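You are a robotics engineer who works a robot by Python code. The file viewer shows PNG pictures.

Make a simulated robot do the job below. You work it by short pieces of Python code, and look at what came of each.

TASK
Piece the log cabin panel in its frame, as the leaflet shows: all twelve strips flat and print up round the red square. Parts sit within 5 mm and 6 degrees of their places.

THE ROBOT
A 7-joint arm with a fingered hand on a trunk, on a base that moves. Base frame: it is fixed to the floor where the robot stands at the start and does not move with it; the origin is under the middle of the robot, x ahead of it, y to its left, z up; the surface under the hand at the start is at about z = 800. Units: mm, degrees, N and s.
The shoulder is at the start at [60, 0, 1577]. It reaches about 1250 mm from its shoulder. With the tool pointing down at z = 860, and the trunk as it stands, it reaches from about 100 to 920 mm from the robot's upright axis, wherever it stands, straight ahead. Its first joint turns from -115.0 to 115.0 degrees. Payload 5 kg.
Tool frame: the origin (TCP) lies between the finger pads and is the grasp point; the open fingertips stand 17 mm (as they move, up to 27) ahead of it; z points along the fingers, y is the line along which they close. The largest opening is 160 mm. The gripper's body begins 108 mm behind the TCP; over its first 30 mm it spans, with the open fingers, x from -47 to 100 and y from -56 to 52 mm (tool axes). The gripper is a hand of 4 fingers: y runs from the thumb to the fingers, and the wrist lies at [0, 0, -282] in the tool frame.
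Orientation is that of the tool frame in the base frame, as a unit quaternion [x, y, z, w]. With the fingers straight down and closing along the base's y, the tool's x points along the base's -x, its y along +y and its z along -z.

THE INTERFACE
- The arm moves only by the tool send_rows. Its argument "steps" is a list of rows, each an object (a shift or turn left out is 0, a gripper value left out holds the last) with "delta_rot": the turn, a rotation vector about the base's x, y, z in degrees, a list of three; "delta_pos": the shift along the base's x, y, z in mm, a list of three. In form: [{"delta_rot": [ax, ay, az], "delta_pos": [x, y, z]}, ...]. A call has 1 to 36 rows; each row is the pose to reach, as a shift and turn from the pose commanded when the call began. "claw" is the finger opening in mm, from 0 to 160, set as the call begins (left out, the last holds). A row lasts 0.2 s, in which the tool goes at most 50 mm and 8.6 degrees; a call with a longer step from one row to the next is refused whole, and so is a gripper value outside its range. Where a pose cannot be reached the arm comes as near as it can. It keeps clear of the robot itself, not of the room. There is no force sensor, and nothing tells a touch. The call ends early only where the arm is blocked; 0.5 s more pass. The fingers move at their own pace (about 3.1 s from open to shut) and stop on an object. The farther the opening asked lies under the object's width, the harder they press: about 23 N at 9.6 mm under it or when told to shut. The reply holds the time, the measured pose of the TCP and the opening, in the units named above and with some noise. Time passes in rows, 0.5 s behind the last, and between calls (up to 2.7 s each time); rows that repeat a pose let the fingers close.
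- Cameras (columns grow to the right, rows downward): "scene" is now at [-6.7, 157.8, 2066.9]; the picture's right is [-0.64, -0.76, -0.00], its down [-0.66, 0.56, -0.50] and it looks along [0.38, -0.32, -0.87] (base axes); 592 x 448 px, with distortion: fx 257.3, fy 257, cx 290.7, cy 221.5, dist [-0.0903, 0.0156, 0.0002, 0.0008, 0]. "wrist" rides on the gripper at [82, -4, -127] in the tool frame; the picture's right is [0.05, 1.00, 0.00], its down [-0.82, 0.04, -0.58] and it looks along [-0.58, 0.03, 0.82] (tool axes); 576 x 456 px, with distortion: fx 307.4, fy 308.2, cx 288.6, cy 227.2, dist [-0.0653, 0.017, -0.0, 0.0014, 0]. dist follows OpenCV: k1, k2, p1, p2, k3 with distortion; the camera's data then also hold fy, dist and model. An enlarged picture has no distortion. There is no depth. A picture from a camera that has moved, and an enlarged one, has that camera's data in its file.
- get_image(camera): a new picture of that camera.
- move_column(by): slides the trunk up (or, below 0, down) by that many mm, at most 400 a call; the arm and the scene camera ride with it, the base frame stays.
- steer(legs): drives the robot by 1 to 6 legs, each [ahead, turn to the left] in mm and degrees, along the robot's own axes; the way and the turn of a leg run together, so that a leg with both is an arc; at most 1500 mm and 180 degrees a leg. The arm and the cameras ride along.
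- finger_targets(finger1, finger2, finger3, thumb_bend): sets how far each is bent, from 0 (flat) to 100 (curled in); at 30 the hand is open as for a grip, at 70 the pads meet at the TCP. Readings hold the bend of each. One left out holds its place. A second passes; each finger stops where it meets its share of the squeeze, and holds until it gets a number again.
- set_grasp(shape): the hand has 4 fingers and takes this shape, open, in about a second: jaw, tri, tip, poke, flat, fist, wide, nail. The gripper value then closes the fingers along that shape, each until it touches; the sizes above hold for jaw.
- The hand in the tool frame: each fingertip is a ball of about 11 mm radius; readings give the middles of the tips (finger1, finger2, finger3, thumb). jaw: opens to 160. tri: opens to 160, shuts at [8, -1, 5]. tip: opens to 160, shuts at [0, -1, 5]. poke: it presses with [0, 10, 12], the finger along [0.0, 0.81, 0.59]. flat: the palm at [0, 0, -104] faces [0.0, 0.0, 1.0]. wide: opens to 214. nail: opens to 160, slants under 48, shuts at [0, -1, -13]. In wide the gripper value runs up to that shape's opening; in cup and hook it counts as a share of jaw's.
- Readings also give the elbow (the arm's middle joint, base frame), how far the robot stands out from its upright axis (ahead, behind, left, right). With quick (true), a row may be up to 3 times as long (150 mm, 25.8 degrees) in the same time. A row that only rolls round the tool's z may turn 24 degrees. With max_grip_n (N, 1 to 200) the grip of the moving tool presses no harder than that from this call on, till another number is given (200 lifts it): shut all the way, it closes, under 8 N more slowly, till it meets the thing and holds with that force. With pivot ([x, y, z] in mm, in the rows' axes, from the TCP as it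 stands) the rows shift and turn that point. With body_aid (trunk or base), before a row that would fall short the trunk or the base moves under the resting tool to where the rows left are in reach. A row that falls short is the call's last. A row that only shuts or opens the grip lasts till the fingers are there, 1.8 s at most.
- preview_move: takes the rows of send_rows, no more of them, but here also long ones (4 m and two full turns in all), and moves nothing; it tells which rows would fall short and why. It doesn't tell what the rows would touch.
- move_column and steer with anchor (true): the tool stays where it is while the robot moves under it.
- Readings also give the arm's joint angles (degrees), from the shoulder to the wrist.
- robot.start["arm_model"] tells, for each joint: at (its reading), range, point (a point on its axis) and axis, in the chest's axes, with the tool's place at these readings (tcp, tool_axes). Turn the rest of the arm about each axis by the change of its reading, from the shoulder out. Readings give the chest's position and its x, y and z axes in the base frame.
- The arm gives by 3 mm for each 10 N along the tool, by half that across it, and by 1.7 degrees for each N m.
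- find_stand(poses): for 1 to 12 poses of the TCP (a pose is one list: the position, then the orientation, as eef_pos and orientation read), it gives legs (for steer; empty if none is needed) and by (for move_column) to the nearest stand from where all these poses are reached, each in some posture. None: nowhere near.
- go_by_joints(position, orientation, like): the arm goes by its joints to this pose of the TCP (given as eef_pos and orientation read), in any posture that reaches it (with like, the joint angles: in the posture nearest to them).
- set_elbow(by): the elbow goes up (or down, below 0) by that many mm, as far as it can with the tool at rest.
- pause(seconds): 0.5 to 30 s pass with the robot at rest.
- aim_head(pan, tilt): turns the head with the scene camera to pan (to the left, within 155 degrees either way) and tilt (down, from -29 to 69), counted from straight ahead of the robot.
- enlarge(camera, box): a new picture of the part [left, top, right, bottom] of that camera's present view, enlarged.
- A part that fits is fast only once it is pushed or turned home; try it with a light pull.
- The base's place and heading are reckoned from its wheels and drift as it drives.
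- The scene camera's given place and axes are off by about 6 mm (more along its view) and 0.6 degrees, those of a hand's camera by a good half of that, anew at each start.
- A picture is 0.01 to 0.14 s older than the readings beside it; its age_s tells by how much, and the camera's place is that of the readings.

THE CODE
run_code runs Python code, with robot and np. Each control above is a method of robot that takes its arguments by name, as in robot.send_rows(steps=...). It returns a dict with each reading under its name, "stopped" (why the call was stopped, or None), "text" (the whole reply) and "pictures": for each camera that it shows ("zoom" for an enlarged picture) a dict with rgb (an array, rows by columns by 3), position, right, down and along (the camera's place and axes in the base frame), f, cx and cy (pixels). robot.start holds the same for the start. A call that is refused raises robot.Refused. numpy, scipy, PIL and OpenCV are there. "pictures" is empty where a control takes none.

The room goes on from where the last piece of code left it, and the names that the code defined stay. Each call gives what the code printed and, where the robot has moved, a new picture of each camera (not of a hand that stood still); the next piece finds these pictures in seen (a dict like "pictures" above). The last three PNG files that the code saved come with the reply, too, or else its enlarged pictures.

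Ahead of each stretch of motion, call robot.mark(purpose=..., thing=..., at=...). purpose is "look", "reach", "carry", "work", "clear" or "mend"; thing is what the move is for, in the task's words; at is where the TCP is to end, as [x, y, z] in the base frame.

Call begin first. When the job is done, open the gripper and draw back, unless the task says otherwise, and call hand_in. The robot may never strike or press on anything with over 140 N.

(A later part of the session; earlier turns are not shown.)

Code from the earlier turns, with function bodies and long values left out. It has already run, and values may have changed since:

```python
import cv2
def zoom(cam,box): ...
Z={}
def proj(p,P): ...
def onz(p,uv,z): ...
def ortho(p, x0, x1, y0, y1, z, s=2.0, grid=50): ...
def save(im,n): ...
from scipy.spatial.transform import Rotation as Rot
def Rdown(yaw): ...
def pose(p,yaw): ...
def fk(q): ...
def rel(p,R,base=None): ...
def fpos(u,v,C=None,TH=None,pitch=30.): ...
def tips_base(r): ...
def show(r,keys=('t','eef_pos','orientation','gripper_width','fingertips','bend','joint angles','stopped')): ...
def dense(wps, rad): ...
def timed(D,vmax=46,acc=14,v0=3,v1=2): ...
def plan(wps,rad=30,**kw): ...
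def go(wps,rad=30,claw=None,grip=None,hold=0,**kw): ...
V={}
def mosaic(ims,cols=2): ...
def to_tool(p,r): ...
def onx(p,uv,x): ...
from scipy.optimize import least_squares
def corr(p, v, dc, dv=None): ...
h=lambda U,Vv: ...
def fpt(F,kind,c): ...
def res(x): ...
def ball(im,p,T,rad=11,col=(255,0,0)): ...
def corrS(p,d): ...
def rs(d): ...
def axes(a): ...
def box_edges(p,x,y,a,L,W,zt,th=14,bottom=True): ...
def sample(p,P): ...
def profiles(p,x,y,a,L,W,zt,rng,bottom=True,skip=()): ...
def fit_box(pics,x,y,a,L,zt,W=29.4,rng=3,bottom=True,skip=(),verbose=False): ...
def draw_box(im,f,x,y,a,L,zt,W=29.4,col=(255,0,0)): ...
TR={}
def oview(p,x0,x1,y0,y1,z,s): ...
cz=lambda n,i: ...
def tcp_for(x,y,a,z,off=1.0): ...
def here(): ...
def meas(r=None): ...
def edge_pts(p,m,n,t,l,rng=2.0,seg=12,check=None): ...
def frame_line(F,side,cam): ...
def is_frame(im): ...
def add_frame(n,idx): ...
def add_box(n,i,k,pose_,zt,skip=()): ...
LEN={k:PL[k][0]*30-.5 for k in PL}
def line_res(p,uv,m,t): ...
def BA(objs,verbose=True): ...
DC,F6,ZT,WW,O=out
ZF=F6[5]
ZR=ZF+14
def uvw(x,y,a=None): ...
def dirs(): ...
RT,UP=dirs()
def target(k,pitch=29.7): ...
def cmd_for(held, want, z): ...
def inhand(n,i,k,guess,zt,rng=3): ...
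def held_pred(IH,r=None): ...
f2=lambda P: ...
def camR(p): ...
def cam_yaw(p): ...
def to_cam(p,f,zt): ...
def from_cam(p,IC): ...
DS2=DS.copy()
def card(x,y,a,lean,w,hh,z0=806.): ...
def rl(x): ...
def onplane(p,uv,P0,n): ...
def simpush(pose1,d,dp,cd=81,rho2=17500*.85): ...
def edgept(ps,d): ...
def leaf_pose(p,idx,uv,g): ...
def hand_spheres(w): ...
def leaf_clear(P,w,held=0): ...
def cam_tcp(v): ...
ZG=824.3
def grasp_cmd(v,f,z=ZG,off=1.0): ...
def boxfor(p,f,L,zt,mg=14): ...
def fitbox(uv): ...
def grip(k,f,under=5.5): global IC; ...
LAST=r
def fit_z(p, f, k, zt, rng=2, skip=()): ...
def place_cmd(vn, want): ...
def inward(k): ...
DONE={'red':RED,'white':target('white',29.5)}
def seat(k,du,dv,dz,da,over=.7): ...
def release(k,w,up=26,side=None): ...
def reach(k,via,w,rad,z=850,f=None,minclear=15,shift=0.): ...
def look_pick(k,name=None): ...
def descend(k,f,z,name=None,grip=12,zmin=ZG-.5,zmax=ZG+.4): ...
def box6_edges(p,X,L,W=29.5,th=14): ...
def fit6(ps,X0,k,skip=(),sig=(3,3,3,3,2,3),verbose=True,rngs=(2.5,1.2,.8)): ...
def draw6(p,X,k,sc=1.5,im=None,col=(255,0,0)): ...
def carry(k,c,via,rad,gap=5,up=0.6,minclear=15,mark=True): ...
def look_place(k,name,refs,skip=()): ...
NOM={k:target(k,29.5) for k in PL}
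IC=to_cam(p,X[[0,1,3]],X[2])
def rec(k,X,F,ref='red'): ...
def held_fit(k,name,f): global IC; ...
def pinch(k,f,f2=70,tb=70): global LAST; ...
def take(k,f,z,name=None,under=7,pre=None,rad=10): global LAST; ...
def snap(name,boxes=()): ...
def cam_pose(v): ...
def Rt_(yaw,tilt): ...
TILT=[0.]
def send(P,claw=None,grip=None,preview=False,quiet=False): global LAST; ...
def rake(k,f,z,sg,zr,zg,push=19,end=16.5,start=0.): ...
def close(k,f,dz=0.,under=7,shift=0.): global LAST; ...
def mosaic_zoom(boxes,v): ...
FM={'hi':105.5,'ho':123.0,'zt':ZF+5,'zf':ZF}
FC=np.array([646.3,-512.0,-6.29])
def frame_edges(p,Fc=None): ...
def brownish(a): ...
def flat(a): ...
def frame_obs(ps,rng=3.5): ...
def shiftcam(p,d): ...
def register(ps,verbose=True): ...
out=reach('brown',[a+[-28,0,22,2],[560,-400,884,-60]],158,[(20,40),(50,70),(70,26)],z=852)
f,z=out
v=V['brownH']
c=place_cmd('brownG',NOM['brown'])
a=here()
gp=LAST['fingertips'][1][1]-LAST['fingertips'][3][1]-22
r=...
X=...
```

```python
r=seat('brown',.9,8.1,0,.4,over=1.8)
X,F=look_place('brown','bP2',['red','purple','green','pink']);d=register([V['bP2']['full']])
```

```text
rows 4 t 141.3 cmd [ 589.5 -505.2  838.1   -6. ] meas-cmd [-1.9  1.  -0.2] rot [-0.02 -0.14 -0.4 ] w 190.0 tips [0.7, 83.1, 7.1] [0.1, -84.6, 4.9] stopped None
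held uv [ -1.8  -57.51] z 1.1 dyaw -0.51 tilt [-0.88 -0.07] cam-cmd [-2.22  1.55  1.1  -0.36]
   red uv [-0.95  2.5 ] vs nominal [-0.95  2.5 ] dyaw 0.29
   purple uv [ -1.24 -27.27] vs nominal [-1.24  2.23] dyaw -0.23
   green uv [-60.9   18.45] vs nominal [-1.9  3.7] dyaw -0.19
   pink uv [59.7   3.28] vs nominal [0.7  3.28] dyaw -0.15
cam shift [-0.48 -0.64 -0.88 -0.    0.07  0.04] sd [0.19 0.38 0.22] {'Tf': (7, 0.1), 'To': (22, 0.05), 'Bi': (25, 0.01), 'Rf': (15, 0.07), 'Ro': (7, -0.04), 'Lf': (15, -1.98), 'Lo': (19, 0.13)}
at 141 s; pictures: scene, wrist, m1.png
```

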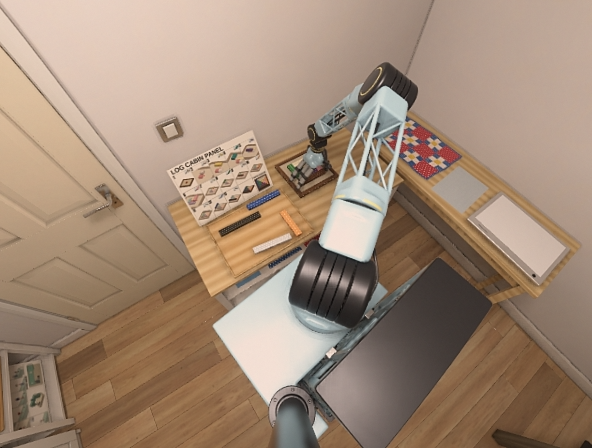

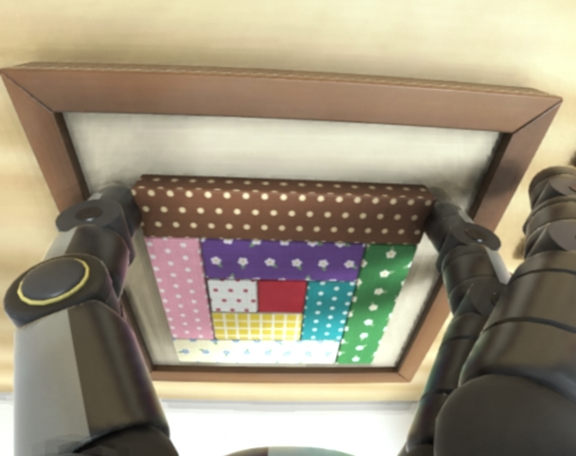

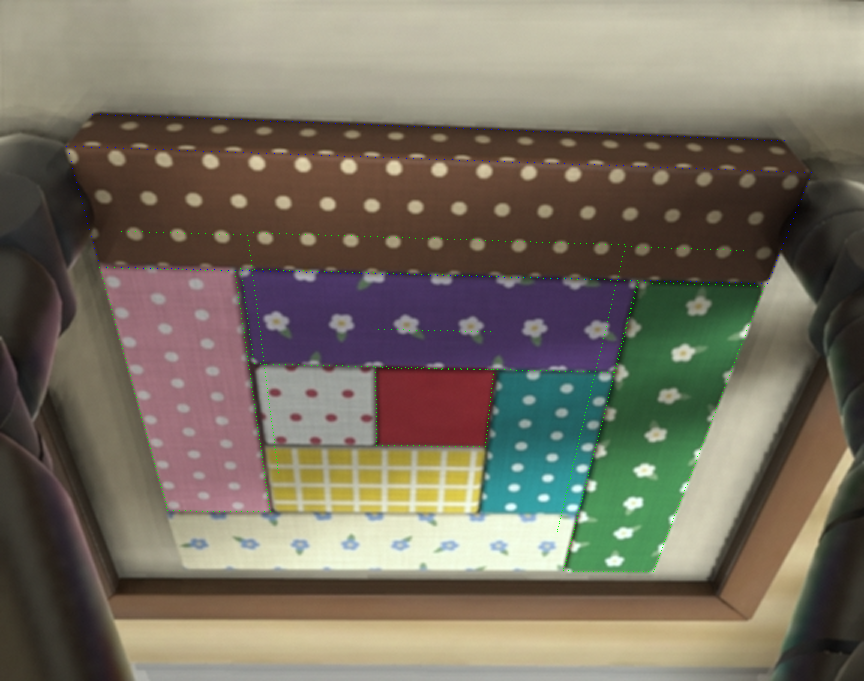

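```python
def fuv(P):
    t=np.radians(FC[2]);d=np.atleast_2d(P)[:,:2]-FC[:2];return np.c_[d@[np.sin(t),-np.cos(t)],d@[np.cos(t),np.sin(t)]]
def fP(u,v,z): return np.r_[fpos(u,v,FC[:2],FC[2],1.),z]
def fortho(p,u0,u1,v0,v1,z,s=6,grid=10):
    H=int((v1-v0)*s);W=int((u1-u0)*s);r_,c_=np.mgrid[0:H,0:W]
    P=np.r_[FC[:2],z]+(u0+c_.ravel()/s)[:,None]*RT[:3]+(v1-r_.ravel()/s)[:,None]*UP[:3]
    uv=proj(p,P).astype(np.float32);im=cv2.remap(np.ascontiguousarray(p['rgb']),uv[:,0].reshape(H,W),uv[:,1].reshape(H,W),cv2.INTER_CUBIC)
    for x in np.arange(np.ceil(v0/grid)*grid,v1,grid):
        rr=int(round((v1-x)*s));cv2.line(im,(0,rr),(8,rr),(0,0,255),1);cv2.putText(im,str(int(x)),(10,rr+4),0,0.35,(0,0,255),1)
    for y in np.arange(np.ceil(u0/grid)*grid,u1,grid):
        cc=int(round((y-u0)*s));cv2.line(im,(cc,0),(cc,8),(0,0,255),1);cv2.putText(im,str(int(y)),(cc-10,20),0,0.35,(0,0,255),1)
    return im
def line_at(ps,axis,val,a,b,z,rng=2.,seg=10):
    # measured place of an edge that runs at u=val (axis 'u') or v=val, from a to b, at height z
    o=[]
    for p in ps:
        m=fP(val,(a+b)/2,z) if axis=='u' else fP((a+b)/2,val,z);n,t=(RT[:3],UP[:3]) if axis=='u' else (UP[:3],RT[:3])
        pts=edge_pts(p,m,n,t,abs(b-a),rng=rng,seg=seg)
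        if pts: o+=list(fuv(onz(p,np.array(pts),z))[:,0 if axis=='u' else 1])
    return np.array(o)
v=V['bP2'];zs=mosaic_zoom([[0,50,300,287],[276,60,576,297],[130,230,450,410]],v)
d=register(zs);zs=[shiftcam(p,d) for p in zs]
print('near wall',line_at(zs[:2],'v',-105.5,-95,95,ZF+5));print('brown near foot',line_at(zs[:2],'v',-73.5,-70,70,ZF))
print('brown far top',line_at(zs[2:],'v',-44,-70,70,ZR));print('red far',line_at(zs[2:],'v',15,-14,14,ZR));print('cream far',line_at(zs[2:],'v',75,-40,70,ZR));print('green far',line_at(zs[2:],'v',76,-73,-46,ZR))
print('pink right',line_at(zs[2:],'u',74.5,-40,40,ZR));print('cream right',line_at(zs[2:],'u',74.5,48,72,ZR));print('green left',line_at(zs[2:],'u',-74.5,-40,70,ZR))
print('red l,r',line_at(zs[2:],'u',-14.8,-14,14,ZR),line_at(zs[2:],'u',14.8,-14,14,ZR))
save(fortho(zs[2],-112,112,-60,125,ZR,4.5),'m1.png')
```

```text
cam shift [-0.51 -0.73 -1.04 -0.02  0.05  0.04] sd [0.17 0.39 0.18] {'Bi': (26, -0.01), 'Rf': (11, 0.14), 'Ro': (6, -0.01), 'Lf': (19, -2.05), 'Lo': (17, 0.13), 'Tf': (22, -0.11)}
near wall [-105.45 -105.45 -105.5  -105.45 -105.45 -105.45 -105.45 -105.5  -105.65 -105.55 -105.55 -105.5  -105.5  -105.5  -105.5  -105.5  -105.5  -105.5  -105.5 ]
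brown near foot [-73.49 -73.54 -73.54 -73.54 -73.54 -73.59 -73.54 -73.44 -73.44 -73.44 -73.44 -73.49 -73.49 -73.44]
brown far top [-43.89 -43.94 -42.84 -43.19 -42.79 -43.69 -43.24 -43.14 -43.19 -43.14 -43.14 -43.19 -43.54 -43.39]
red far [15.07 15.07]
cream far [75.34 75.34 75.14 75.34 75.54 75.64 75.74 75.89 75.94 76.09 75.74]
green far [75.89 75.84]
pink right [74.77 74.77 74.72 74.82 74.83 74.83 74.83 74.88]
cream right [75.43 74.98]
green left [-74.21 -74.16 -73.71 -74.11 -74.11 -73.61 -74.06 -73.06 -73.81 -73.91 -73.06]
red l,r [-15.6  -15.05] [14.76 14.66]
at 141 s; pictures: m1.png
```

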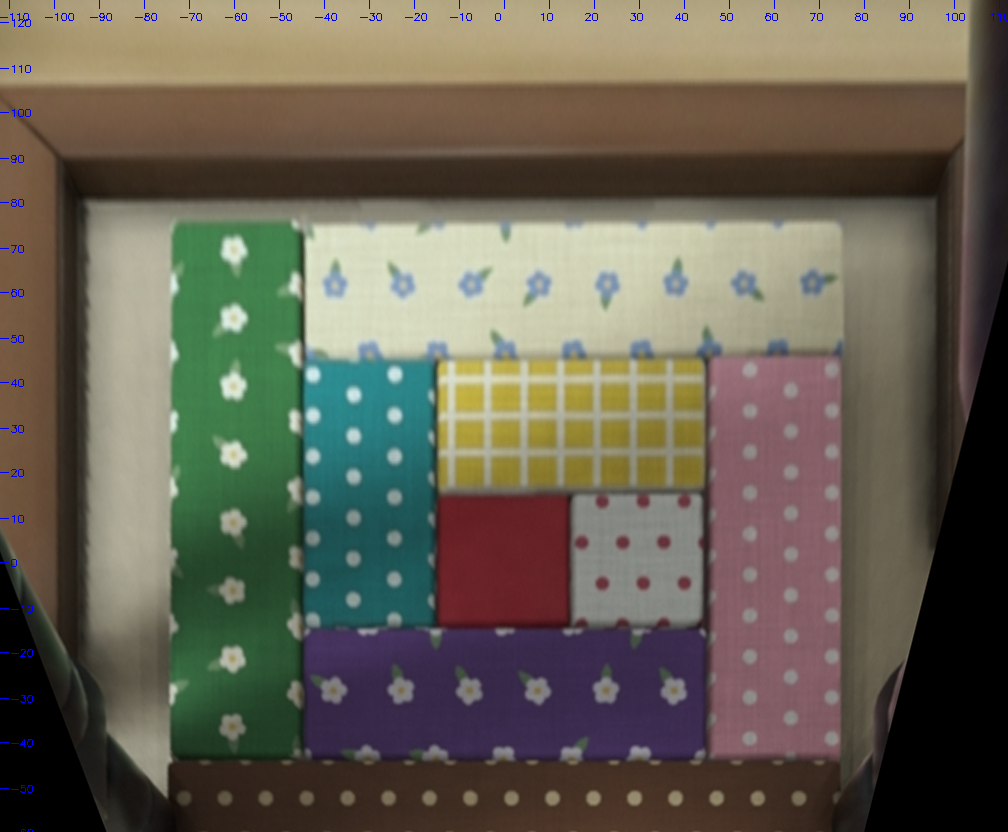

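```python
DONE['brown']=NOM['brown']
r=release('brown',158)
a=here();TR['orange']=np.array([457.3,-240.4,-97.8])
out=reach('orange',[a+[-18,22,22,-6]],158,[(20,50),(70,26)],z=852)
if out:
    v=V['orangeH'];v['z'].append(zoom('wrist',[60,120,220,247]));p=cz('orangeH',1)
    save(ortho(p,350,410,-270,-195,812,8,10),'m2.png')
```

```text
rows 5 t 143.6 cmd [ 589.5 -505.2  864.1   -6. ] meas-cmd [1.2 0.2 0.2] rot [-0.13 -0.14 -0.4 ] w 158.6 tips [0.0, 89.6, 7.0] [0.4, -90.9, 4.8] stopped None
tip [3.0, 31.0, 1.0, 31.0]
17 (np.float64(79.1), array([ 530., -394.,  885.,  -44.])) every row is in reach
rows 17 t 147.5 cmd [ 458.3 -240.5  852.   -97.8] meas-cmd [0.1 0.6 1.1] rot [-0.22  0.05  0.09] w 158.6 tips [0.0, 89.6, 7.0] [0.4, -90.9, 4.8] stopped None
orange [ 457.12 -238.79  -97.8 ] z 823.6 was [ 457.3 -240.4  -97.8] cam-cmd [-0.4   0.46  1.58  0.1 ]
at 147 s; pictures: scene, wrist, m1.png, m2.png
```

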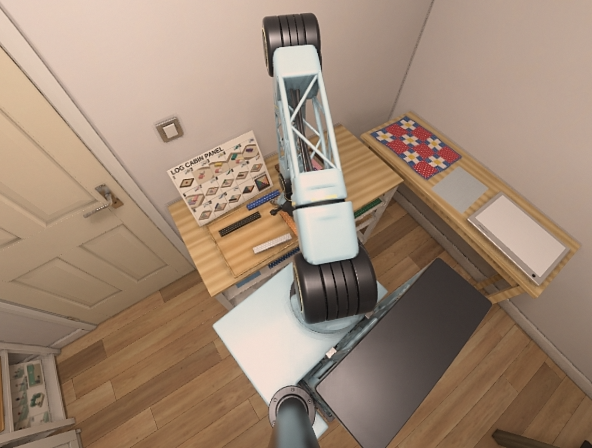

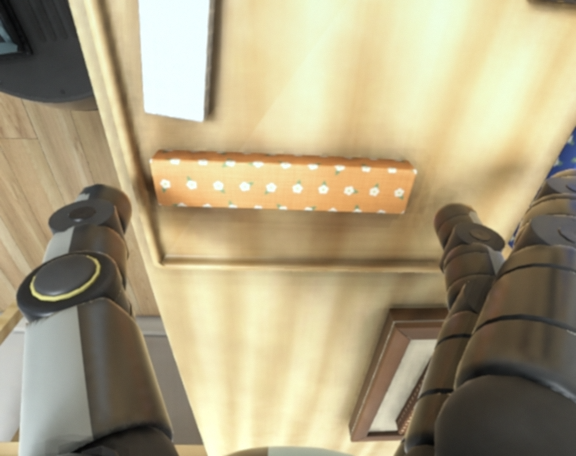

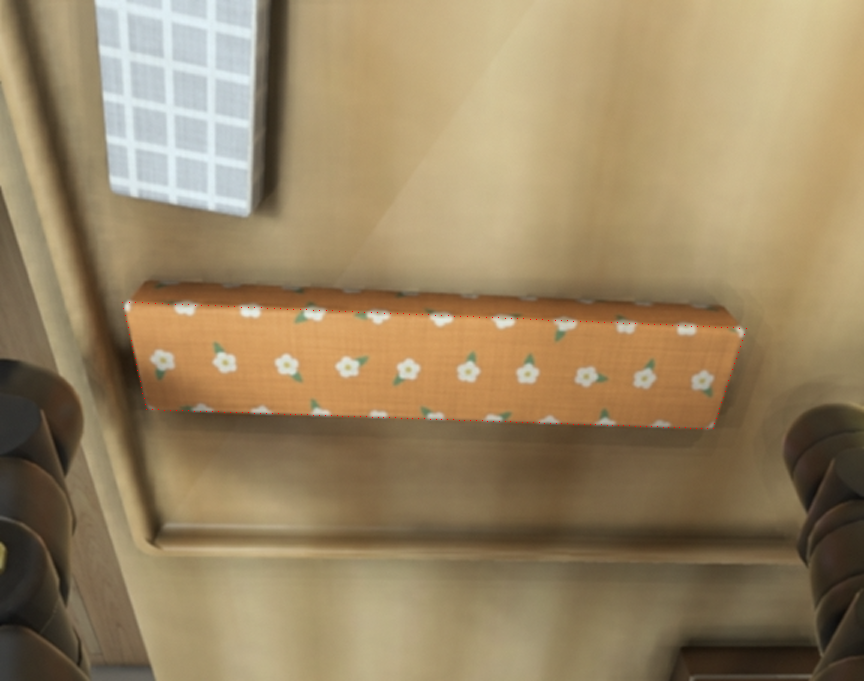

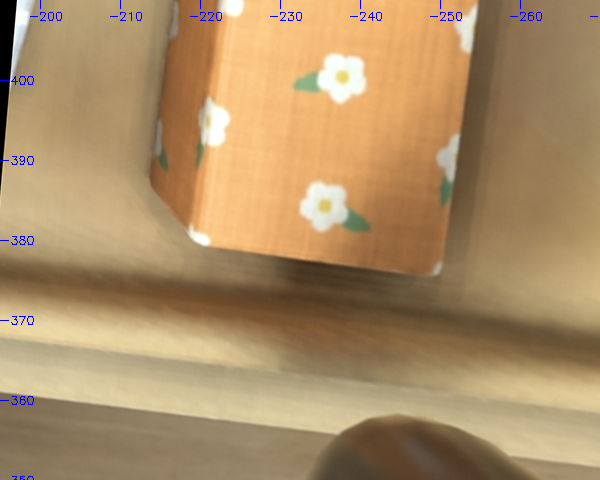

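```python
def tipgap(r=None):
    r=r or LAST;return r['fingertips'][1][1]-r['fingertips'][3][1]-22
def close(k,f,dz=0.,under=7,shift=0.,n=4):
    global LAST
    a=here();d=np.r_[axes(a[3])[0][:2]*shift,dz,0]
    r=send(np.array([a+d]*n),claw=LEN[k]-under);print(r['bend'])
    if tipgap()>LEN[k]-2: r=send([a+d]);print(r['bend'])
    r=robot.finger_targets(finger1=0,finger3=0);LAST=r
    print(r['t'],r['bend'],r['fingertips'],'gap',round(tipgap(),1))
    snap(k+'G');return held_fit(k,k+'G',f)
f,z=out
out=rake('orange',f,z,1,834.1,825.0,push=16.5,end=14.5)
m=cam_pose(V['orangeR']);it=Rdown(m[3]).inv().apply(np.r_[out[0][:2],out[1]]-m[:3]);print('in tool',it,out[0][2]-m[3])
if abs(it[0])<4 and it[2]<4.5: X=close('orange',out[0],shift=-1.2)
```

```text
rows 7 t 149.3 cmd [ 472.6 -241.3  824.8  -97.9] meas-cmd [1.6 0.9 2.8] rot [-0.06  1.1   0.03] w 157.7 tips [0.0, 89.9, 5.9] [0.6, -91.7, 3.8] stopped None
orange [ 468.01 -240.74  -98.17] z 823.1 was [ 468.51 -240.35  -97.8 ] cam-cmd [-0.09  0.6   2.24  0.21]
in tool [-0.63 -4.49  3.91] -0.4769535055928884
rows 4 t 150.5 cmd [ 471.4 -241.2  824.8  -97.9] meas-cmd [-2.   0.6  2.7] rot [-0.13  1.35  0.03] w 144.3 tips [0.0, 77.9, 7.1] [0.2, -89.3, 2.7] stopped None
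[11.0, 36.0, 12.0, 33.0]
151.4 [1.0, 36.0, 8.0, 33.0] [[30.0, 124.4, -13.9], [0.0, 77.9, 7.1], [-30.4, 117.6, -8.4], [0.2, -89.3, 2.7]] gap 145.2
fit6 [ 463.16 -241.48  821.97  -97.9     0.38   -0.96] sd [0.26 0.12 0.16 0.21 0.34 0.4 ] med 0.31
in tool [-0.53 -6.14  4.49] yaw -0.17
at 151 s; pictures: scene, wrist, m1.png
```

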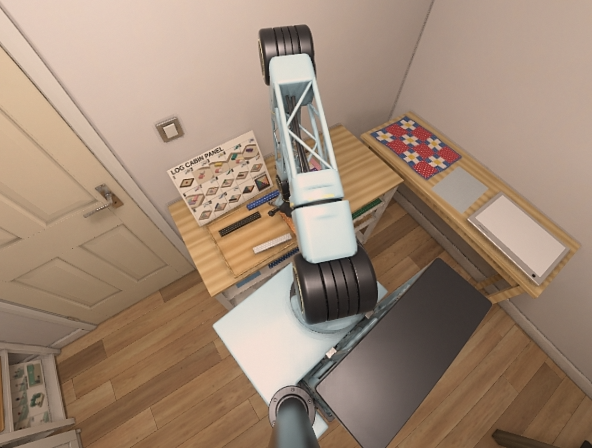

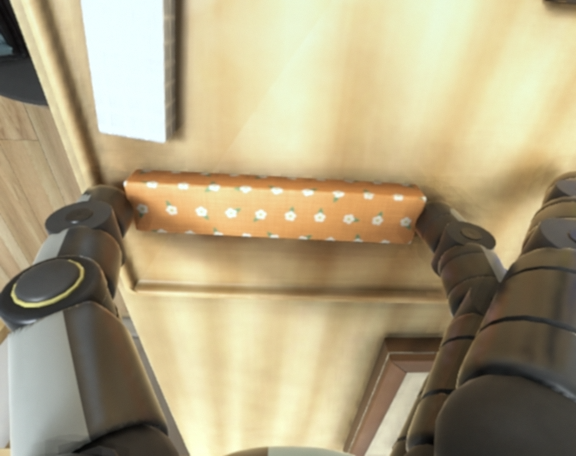

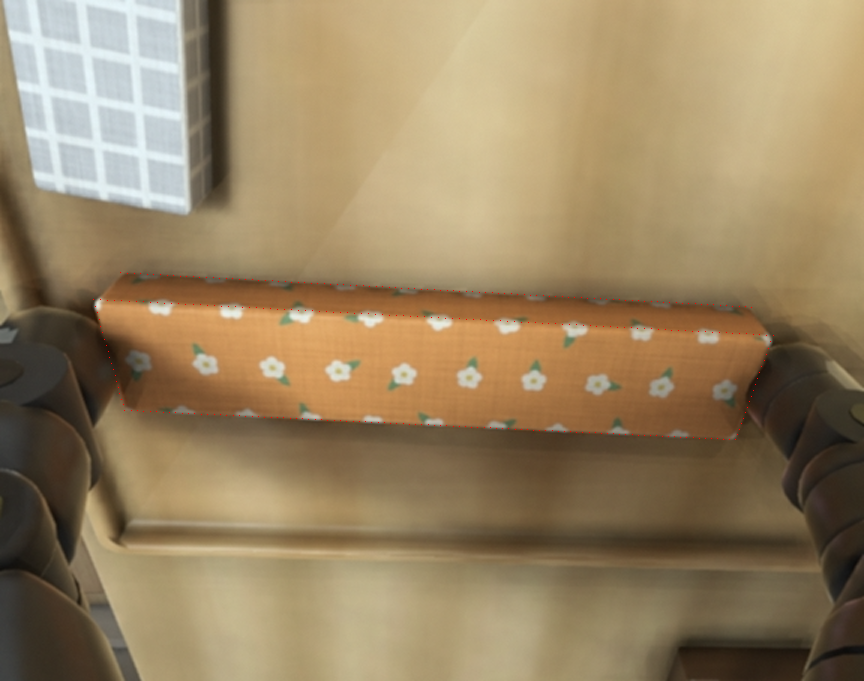

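```python
c=place_cmd('orangeG',NOM['orange'])
robot.mark(purpose='carry',thing='orange strip',at=[float(c[0]),float(c[1]),840.])
TILT[0]=-.15
r=go([here()+[0,0,26,0]],acc=7,v0=2,v1=4)
def look_held(k,name):
    global IC
    v=snap(name);hp,hz=from_cam(v['full'],IC);v['z']=[zoom('wrist',boxfor(v['full'],hp,LEN[k],hz))];p=cz(name,0)
    X=fit6([p],[*hp[:2],hz,hp[2],0,0],k);print('pred',hp,hz,'gap',tipgap());IC=to_cam(p,X[[0,1,3]],X[2])
    m=cam_pose(v);print('in tool',Rdown(m[3]).inv().apply(X[:3]-m[:3]),'yaw',round(X[3]-m[3],2));save(draw6(p,X,k),'m1.png');return X
X=look_held('orange','orangeL')
```

```text
rows 4 t 152.7 cmd [ 471.4 -241.2  850.8  -97.9] meas-cmd [-1.4  1.9 -0.3] rot [ 0.01 -0.01  0.28] w 204.3 tips [0.2, 79.4, 6.8] [0.1, -86.6, 3.8] stopped None
fit6 [ 466.9  -240.5   845.53  -97.96    1.08   -0.26] sd [0.32 0.1  0.18 0.21 0.38 0.5 ] med 0.26
pred [ 464.71 -240.1   -97.9 ] 846.2874947919689 gap 144.0
in tool [-0.44 -3.76  5.37] yaw -0.23
at 153 s; pictures: scene, wrist, m1.png
```

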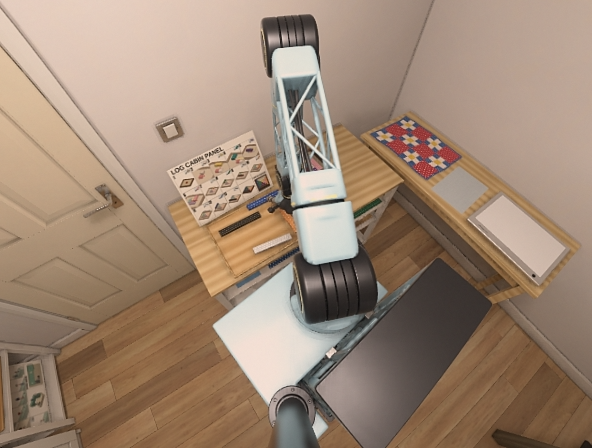

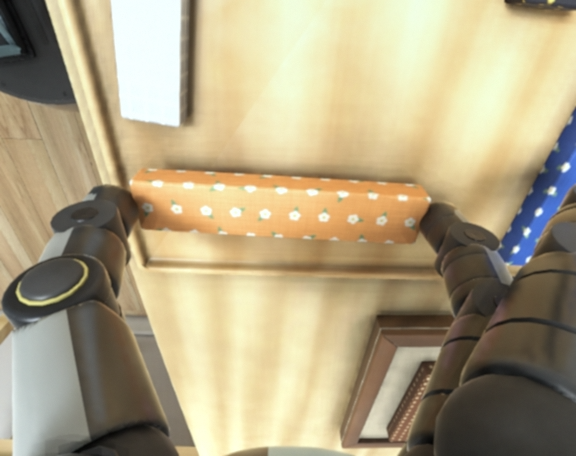

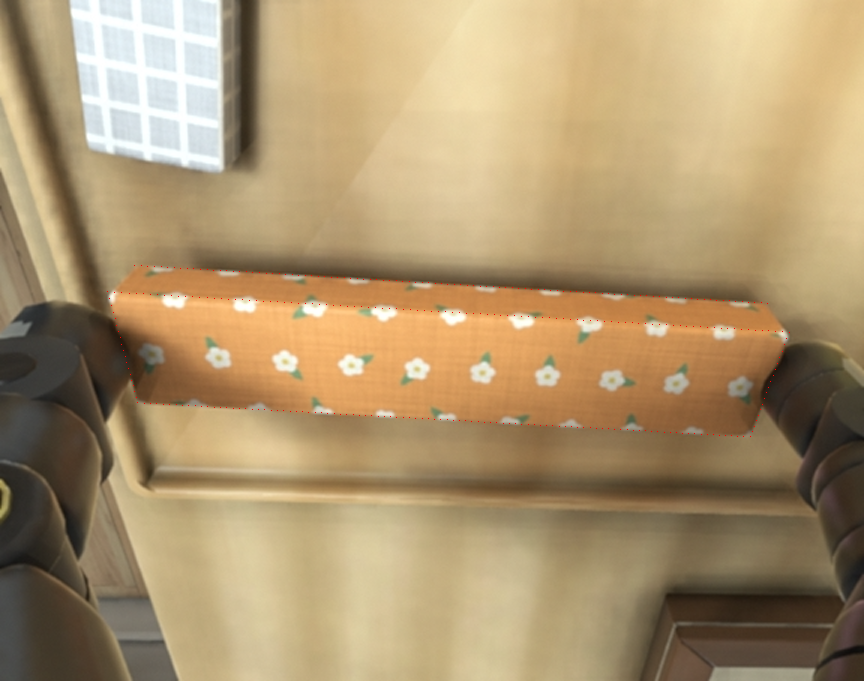

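```python
LAST=robot.pause(seconds=1.2);print(LAST['fingertips'])
X2=look_held('orange','orangeL2')
a_,b_=V['orangeL']['raw']['rgb'],V['orangeL2']['raw']['rgb']
for nm,(x0,x1,y0,y1) in {'thumb end':(138,200,180,228),'finger end':(350,415,190,238)}.items():
    print(nm,cv2.phaseCorrelate(a_[y0:y1,x0:x1,2].astype(np.float32),b_[y0:y1,x0:x1,2].astype(np.float32)))
```

```text
[[29.8, 128.4, -19.2], [0.2, 79.4, 6.8], [-28.9, 126.0, -16.2], [0.1, -86.6, 3.8]]
fit6 [ 467.65 -240.94  845.58  -98.02    1.04   -0.26] sd [0.29 0.1  0.16 0.2  0.35 0.48] med 0.28
pred [ 467.41 -240.89  -97.97] 845.6126685736804 gap 144.0
in tool [-0.45 -3.51  5.42] yaw -0.27
thumb end ((0.29212138733603865, -0.058958062089416785), 0.9353188355453312)
finger end ((0.22578090586974042, 0.0629338482082602), 0.980429094698694)
at 154 s; pictures: scene, wrist, m1.png
```

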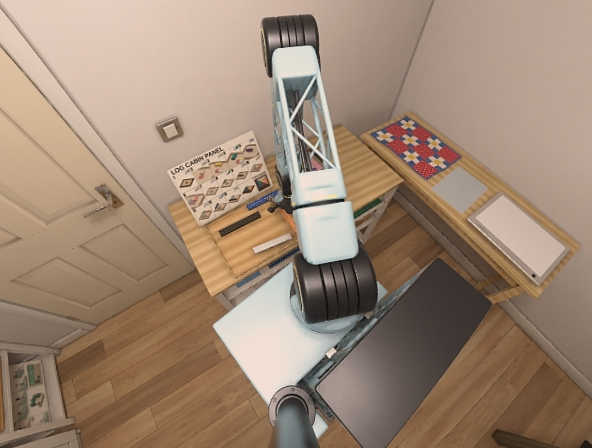

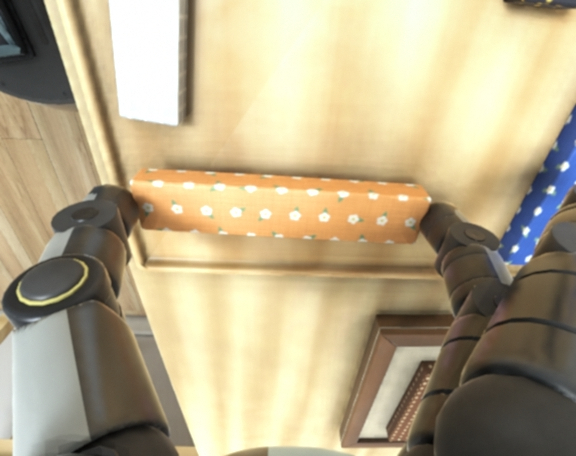

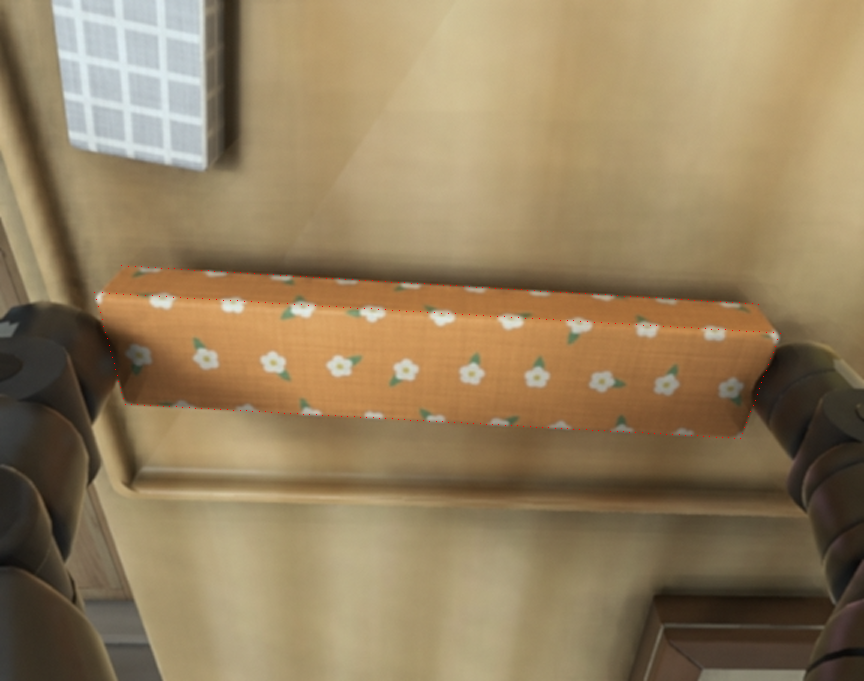

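```python
def fit_frame_view(k,name,extra=()):
    # close pictures, registered on the frame; returns the held strip's pose in the frame's terms
    global IC
    v=snap(name);hp,hz=from_cam(v['full'],IC)
    v['z']=[zoom('wrist',boxfor(v['full'],hp,LEN[k],hz,12))]+[zoom('wrist',b) for b in ([0,0,300,238],[276,0,576,238],[120,150,460,420])+tuple(extra)]
    ps=[cz(name,i) for i in range(len(v['z']))];d=register(ps[1:]);ps=[shiftcam(p,d) for p in ps];v['reg']=ps
    hp,hz=from_cam(ps[0],IC);X=fit6([ps[0]],[*hp[:2],hz,hp[2],0,0],k,skip=SKIP,sig=(2,2,1,2,1.5,2),rngs=(1.8,1.,.8));IC=to_cam(ps[0],X[[0,1,3]],X[2])
    R=(Rot.from_euler('z',X[3],degrees=True)*Rot.from_euler('xy',X[4:6],degrees=True))
    print('centre uv',fuv(X[:3])[0],'bottom over floor',round(X[2]-ZR,1),'dyaw',round(X[3]-NOM[k][2],2),'pitch,roll',X[4:6])
    B=X[:3]+R.apply([[i*14.75,j*LEN[k]/2,-14] for j in (1,-1) for i in (1,-1)]);print('bottom corners u,v,h');print(np.c_[fuv(B),B[:,2]-ZF])
    save(draw6(ps[0],X,k,col=(0,0,255)),'m1.png');return X,ps
SKIP=()
c=place_cmd('orangeL2',NOM['orange']);c[2]=ZR+5.4;a=here();TILT[0]=.6
r=carry('orange',c,[a+[6,-6,36,0],[560,-480,888,-97]],[(20,60),(60,60),(60,24)],gap=4,up=8.5,mark=False)
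if r: SKIP=('w+b',);X,ps=fit_frame_view('orange','oP1')
```

```text
[ 639.95 -600.09  840.75  -96.02] 16 (np.float64(62.3), array([ 640., -604.,  863.,  -96.])) every row is in reach
rows 16 t 157.3 cmd [ 639.5 -604.1  849.2  -96. ] meas-cmd [ 0.8  0.6 -0.7] rot [ 0.12 -0.28  0.01] w 204.0 tips [0.2, 79.4, 6.8] [0.1, -86.6, 3.8] stopped None
[0.0, 35.0, 0.0, 33.0]
cam shift [ 0.44 -1.93  0.11 -0.01 -0.02  0.01] sd [0.41 0.34 0.16] {'Bf': (10, -2.06), 'Bo': (10, 0.11), 'Tf': (12, -0.03), 'To': (11, -0.0), 'Ro': (16, -0.0)}
fit6 [ 636.27 -604.54  843.58  -96.22    0.41   -1.06] sd [0.33 0.11 0.12 0.31 0.44 0.4 ] med 0.27
centre uv [93.08  0.17] bottom over floor 8.2 dyaw 0.07 pitch,roll [ 0.41 -1.06]
bottom corners u,v,h
[[107.98  75.04   9.04]
 [ 78.49  75.     8.5 ]
 [108.19 -74.46   7.97]
 [ 78.69 -74.49   7.42]]
at 157 s; pictures: scene, wrist, m1.png
```

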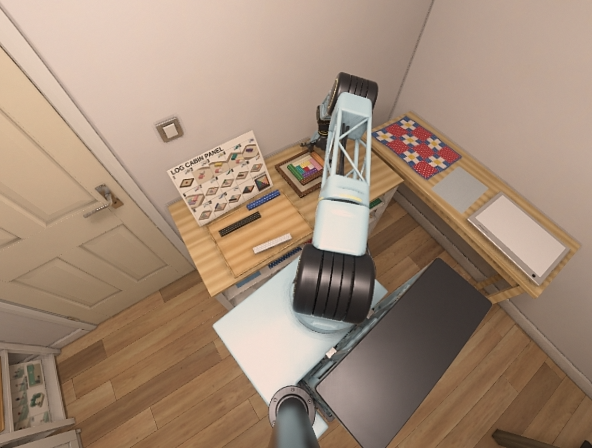

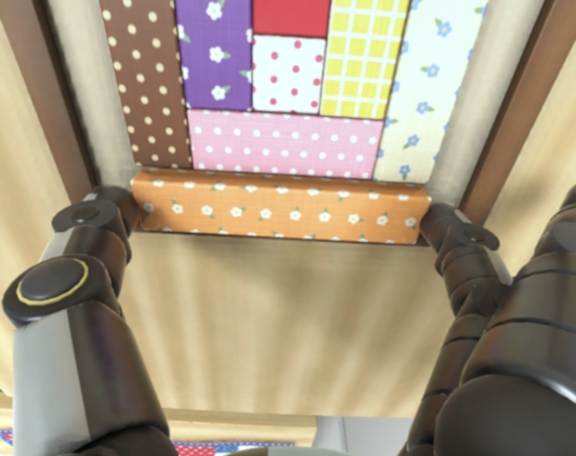

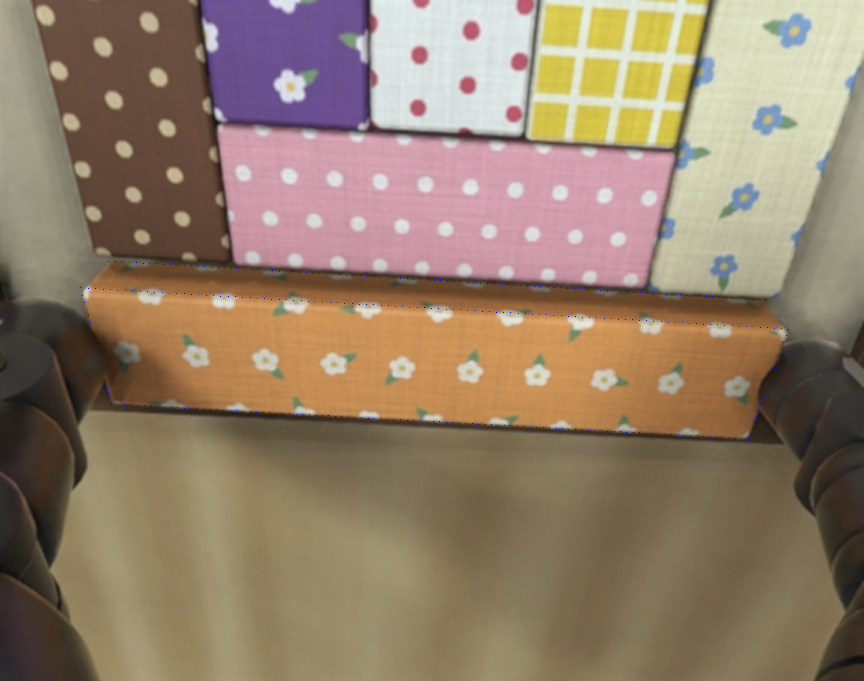

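```python
print('pink right',line_at(ps[:1],'u',74.8,-40,40,ZR,1.5).round(1),'brown end',line_at(ps[:1],'u',74.5,-72,-46,ZR,1.5),'cream end',line_at(ps[:1],'u',75,48,74,ZR,1.5))
r=go([here()-RT*5.6+UP*.3+[0,0,-1.3,0]],acc=2.5,v0=2,v1=.7)
X,ps=fit_frame_view('orange','oP2')
print('pink right',line_at(ps[:1],'u',74.3,-40,40,ZR,1.5).round(1),'brown end',line_at(ps[:1],'u',74.3,-72,-46,ZR,1.5),'cream end',line_at(ps[:1],'u',74.3,48,74,ZR,1.5))
```

```text
pink right [74.7 74.6 74.7 74.6 74.7 74.6 74.7 74.6] brown end [74.5  75.35] cream end [75.29 75.24]
rows 3 t 158.3 cmd [ 640.4 -598.5  847.9  -96. ] meas-cmd [-0.6 -0.4 -0.6] rot [ 0.12 -0.28  0.01] w 204.0 tips [0.2, 79.4, 6.8] [0.1, -86.6, 3.8] stopped None
cam shift [ 0.68 -1.52  0.39 -0.01 -0.02  0.03] sd [0.41 0.34 0.16] {'Bf': (10, -2.14), 'Bo': (10, 0.1), 'Tf': (12, -0.05), 'To': (11, 0.01), 'Ro': (24, -0.0)}
fit6 [ 637.18 -600.29  842.61  -96.27    0.41   -1.55] sd [0.33 0.11 0.12 0.3  0.43 0.37] med 0.19
centre uv [88.75  0.61] bottom over floor 7.3 dyaw 0.02 pitch,roll [ 0.41 -1.55]
bottom corners u,v,h
[[103.84  75.46   8.2 ]
 [ 74.35  75.45   7.41]
 [103.92 -74.03   7.13]
 [ 74.43 -74.04   6.33]]
pink right [73.7 73.6 73.6 73.7 73.6 73.6 73.7 73.7] brown end [73.85 73.85] cream end [73.81 73.81]
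at 158 s; pictures: scene, wrist, m1.png
```

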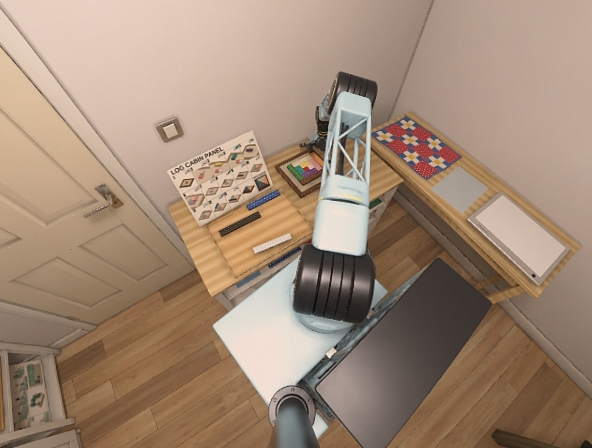

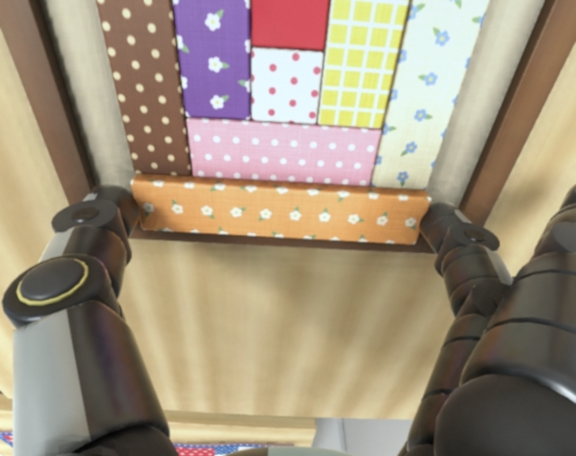

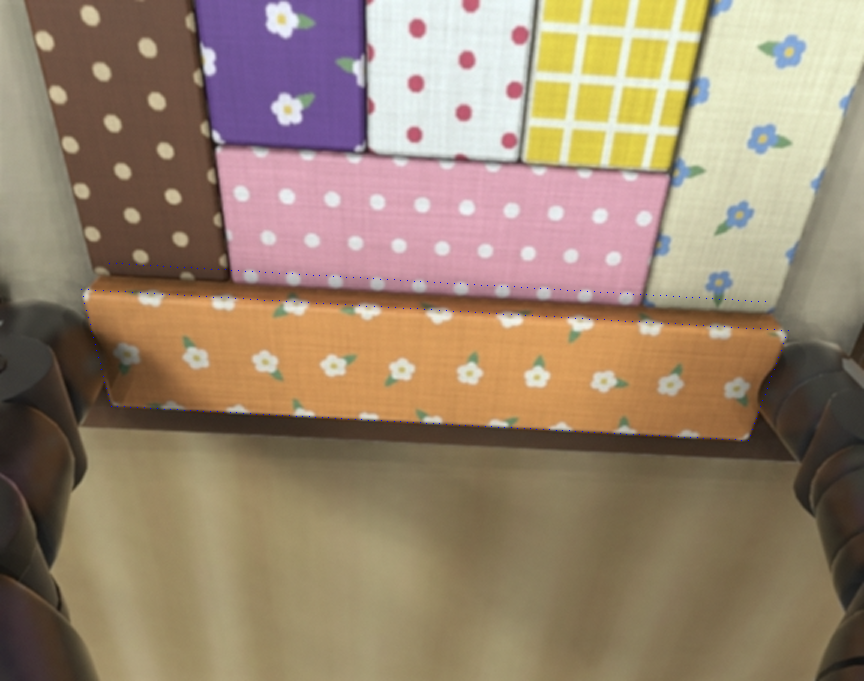

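```python
r=go([here()+RT*.3+[0,0,-7.5,0]],acc=2,v0=1.5,v1=.7)
X,ps=fit_frame_view('orange','oP3')
```

```text
rows 4 t 159.3 cmd [ 640.4 -598.8  840.4  -96. ] meas-cmd [-0.5  0.2  0.1] rot [ 0.12 -0.28 -0.06] w 204.0 tips [0.2, 79.4, 6.8] [0.1, -86.6, 3.8] stopped None
cam shift [-0.15 -1.08 -0.57  0.   -0.02  0.01] sd [0.4  0.33 0.16] {'Bf': (10, -2.16), 'Bo': (9, 0.1), 'Tf': (12, -0.07), 'To': (9, 0.02), 'Ro': (22, 0.0)}
fit6 [ 636.93 -600.09  835.56  -96.08    0.52   -1.67] sd [0.35 0.11 0.13 0.33 0.46 0.39] med 0.25
centre uv [88.59  0.34] bottom over floor 0.2 dyaw 0.21 pitch,roll [ 0.52 -1.67]
bottom corners u,v,h
[[103.45  75.26   1.32]
 [ 73.96  75.16   0.46]
 [104.03 -74.23  -0.03]
 [ 74.54 -74.34  -0.89]]
at 159 s; pictures: scene, wrist, m1.png
```

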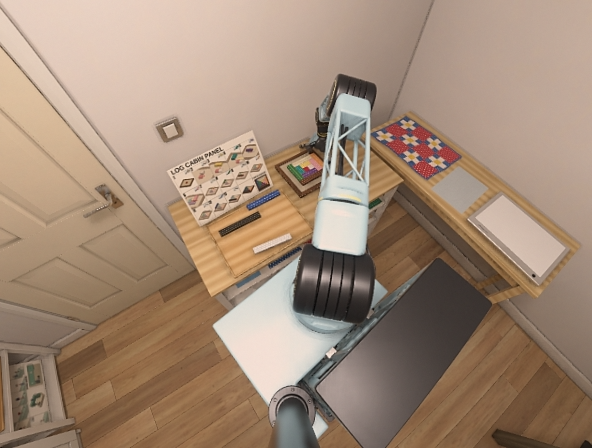

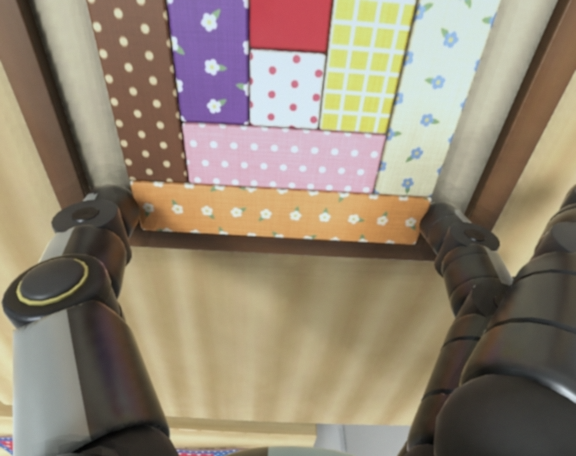

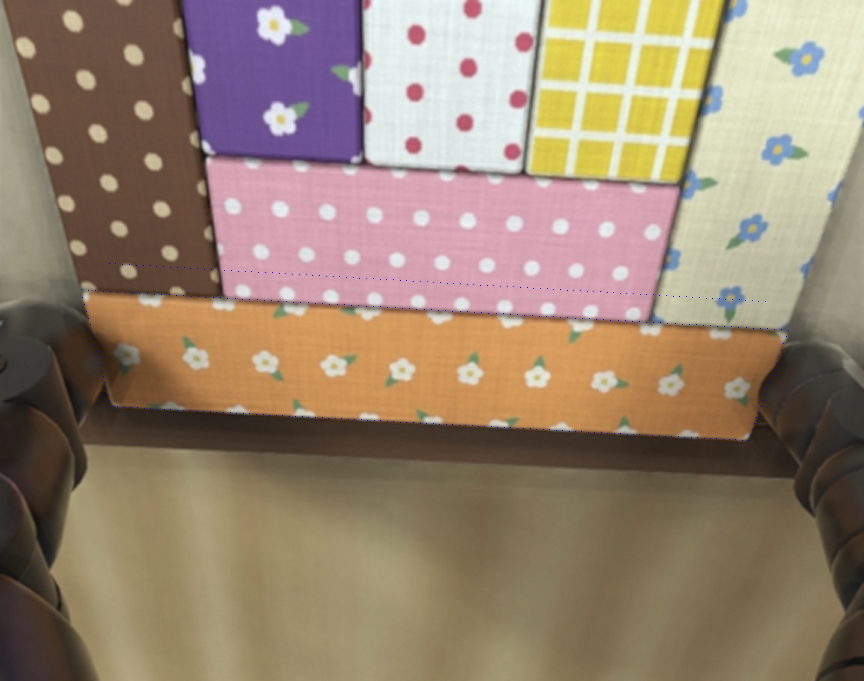

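```python
DONE['orange']=NOM['orange']
r=release('orange',158)
a=here();TR['gray']=TR['gray']+[.5,-.5,.2];TILT[0]=0.
def reach_(k,via,w,rad,z=850,f=None,minclear=15,wclear=None,off=1.):
    f=TR[k] if f is None else f
    tgt=np.array(tcp_for(*f,z,off));Pn=plan(list(via)+[tgt+[0,0,30,0],tgt],rad=rad,acc=11,v0=4,v1=1.5)
    cl=leaf_clear(Pn,wclear or w);pv=send(Pn,preview=True);print(len(Pn),cl,pv)
    if cl[0]<minclear or not pv.startswith('every'): return None
    robot.mark(purpose='reach',thing=k+' strip',at=[float(tgt[0]),float(tgt[1]),ZG]);return send(Pn,claw=w)
r=reach_('gray',[a+[-28,10,22,2]],160,[(20,60),(90,26)],z=848)
if r:
    LAST=robot.finger_targets(finger1=0,finger2=16,finger3=0,thumb_bend=17);print(LAST['bend'],LAST['fingertips'],tipgap())
    out=look_pick('gray')
```

```text
rows 5 t 161.5 cmd [ 640.4 -598.8  866.4  -96. ] meas-cmd [-0.3  1.3 -0. ] rot [-0.05 -0.43  0.02] w 158.4 tips [0.3, 89.0, 8.0] [0.3, -92.0, 3.6] stopped None
tip [1.0, 31.0, 1.0, 31.0]
17 (np.float64(62.1), array([ 640., -599.,  866.,  -96.])) every row is in reach
rows 17 t 165.3 cmd [ 429.6 -108.6  848.   -15.4] meas-cmd [ 1.9  1.  -1. ] rot [ 0.07 -0.36 -0.11] w 160.0 tips [-0.4, 90.3, 7.1] [0.5, -92.6, 3.4] stopped None
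[0.0, 17.0, 0.0, 28.0] [[29.6, 128.4, -17.5], [-0.1, 107.5, -3.0], [-29.6, 127.8, -17.0], [0.4, -103.6, -1.2]] 189.1
gray [ 430.71 -109.75  -15.4 ] z 822.9 was [ 429.35 -109.52  -15.4 ] cam-cmd [ 2.29 -0.17 -0.09 -0.07]
at 167 s; pictures: scene, wrist, m1.png
```

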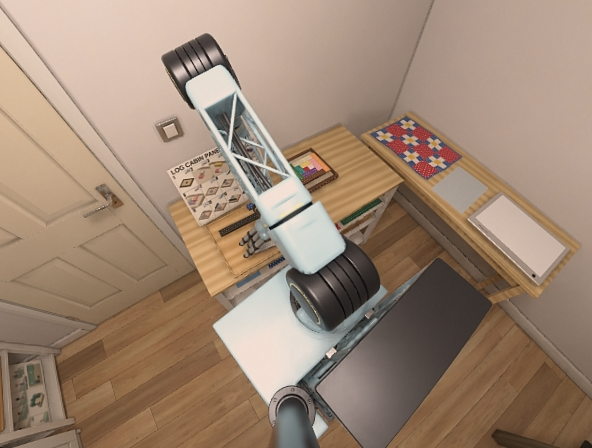

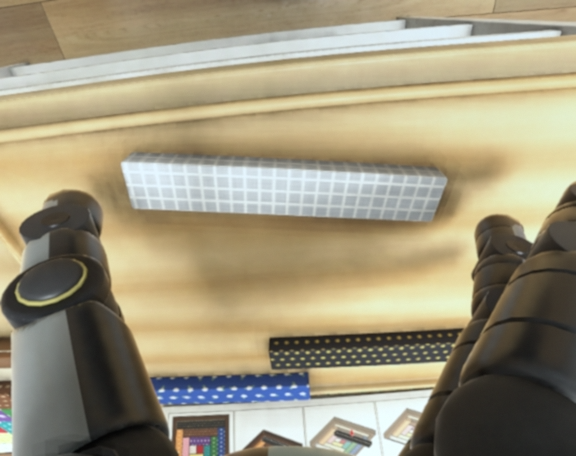

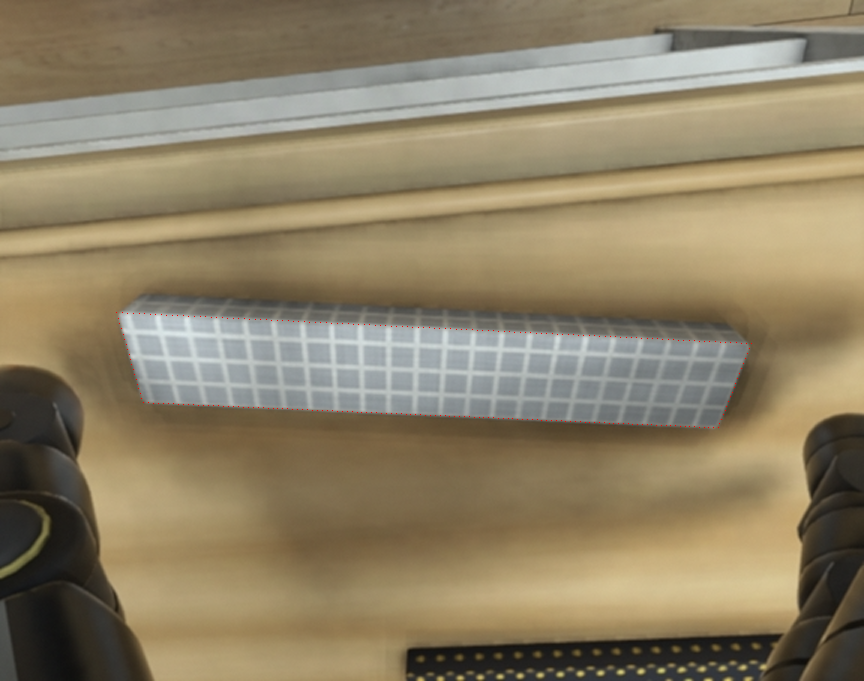

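```python
v=V['grayH'];zt_=[zoom('wrist',b) for b in ([0,175,180,330],[440,195,576,330])]
ims=[]
for p,k in zip(zt_,(3,1)):
    p=corr(p,v,DC);im=p['rgb'].copy();m=cam_pose(v);T=m[:3]+v['Rt'].apply(v['r']['fingertips'][k]);ball(im,p,T);ims.append(im)
save(mosaic(ims),'m1.png')
def tool_cam(p,v):
    m=cam_pose(v);return to_tool(corr(p,v,DC),{'eef_pos':m[:3],'orientation':v['r']['orientation']})
print(onx(tool_cam(v['raw'],v),[[52,223],[48,280],[513,243]],13))
Z['h2']=zoom('scene',[225,200,295,270])
save(Z['h2']['rgb'],'m2.png')
```

```text
[[ 13.   -94.49 -29.98]
 [ 13.   -76.52 -60.41]
 [ 13.    93.9  -29.46]]
at 167 s; pictures: m1.png, m2.png
```

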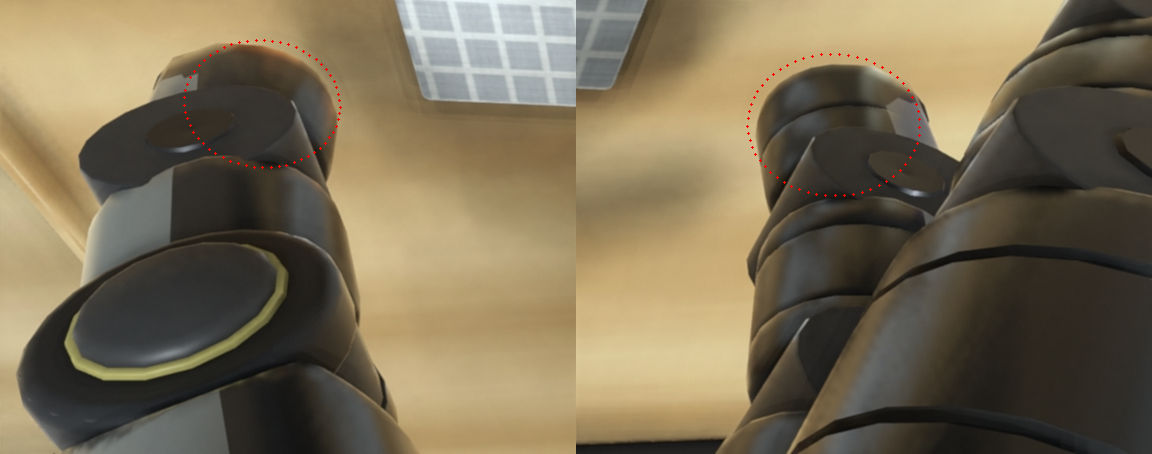

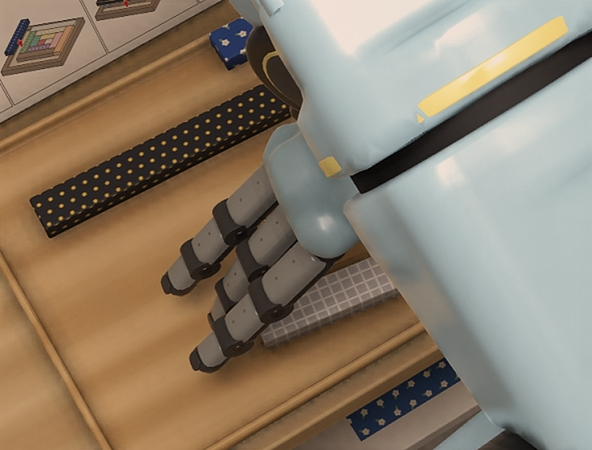

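```python
f,z=out
c=grasp_cmd(V['grayH'],f,off=-1.7);c[2]=823.8;TILT[0]=.5
r=go([c+[0,0,12,0],c],rad=10,acc=5,v0=2,v1=1,grip=14);print(r['bend'])
X=pinch('gray',f,32,32)
```

```text
rows 5 t 167.9 cmd [ 428.  -111.2  823.8  -15.3] meas-cmd [0.5 0.8 0.6] rot [ 0.29  0.12 -0.3 ] w 219.7 tips [-0.1, 107.5, -3.0] [-0.2, -104.7, -3.2] stopped None
[0.0, 16.0, 0.0, 29.0]
169.1 [0.0, 18.0, 0.0, 32.0] [[29.6, 128.4, -17.5], [0.5, 106.4, -2.0], [-29.6, 127.8, -17.0], [0.2, -90.9, 3.6]] gap 175.3
fit6 [ 432.95 -102.42  822.32  -15.82    0.01   -2.18] sd [0.13 0.37 0.16 0.23 0.35 0.39] med 0.36
in tool [-2.19  9.04  2.41] yaw -0.36
at 169 s; pictures: scene, wrist, m1.png
```

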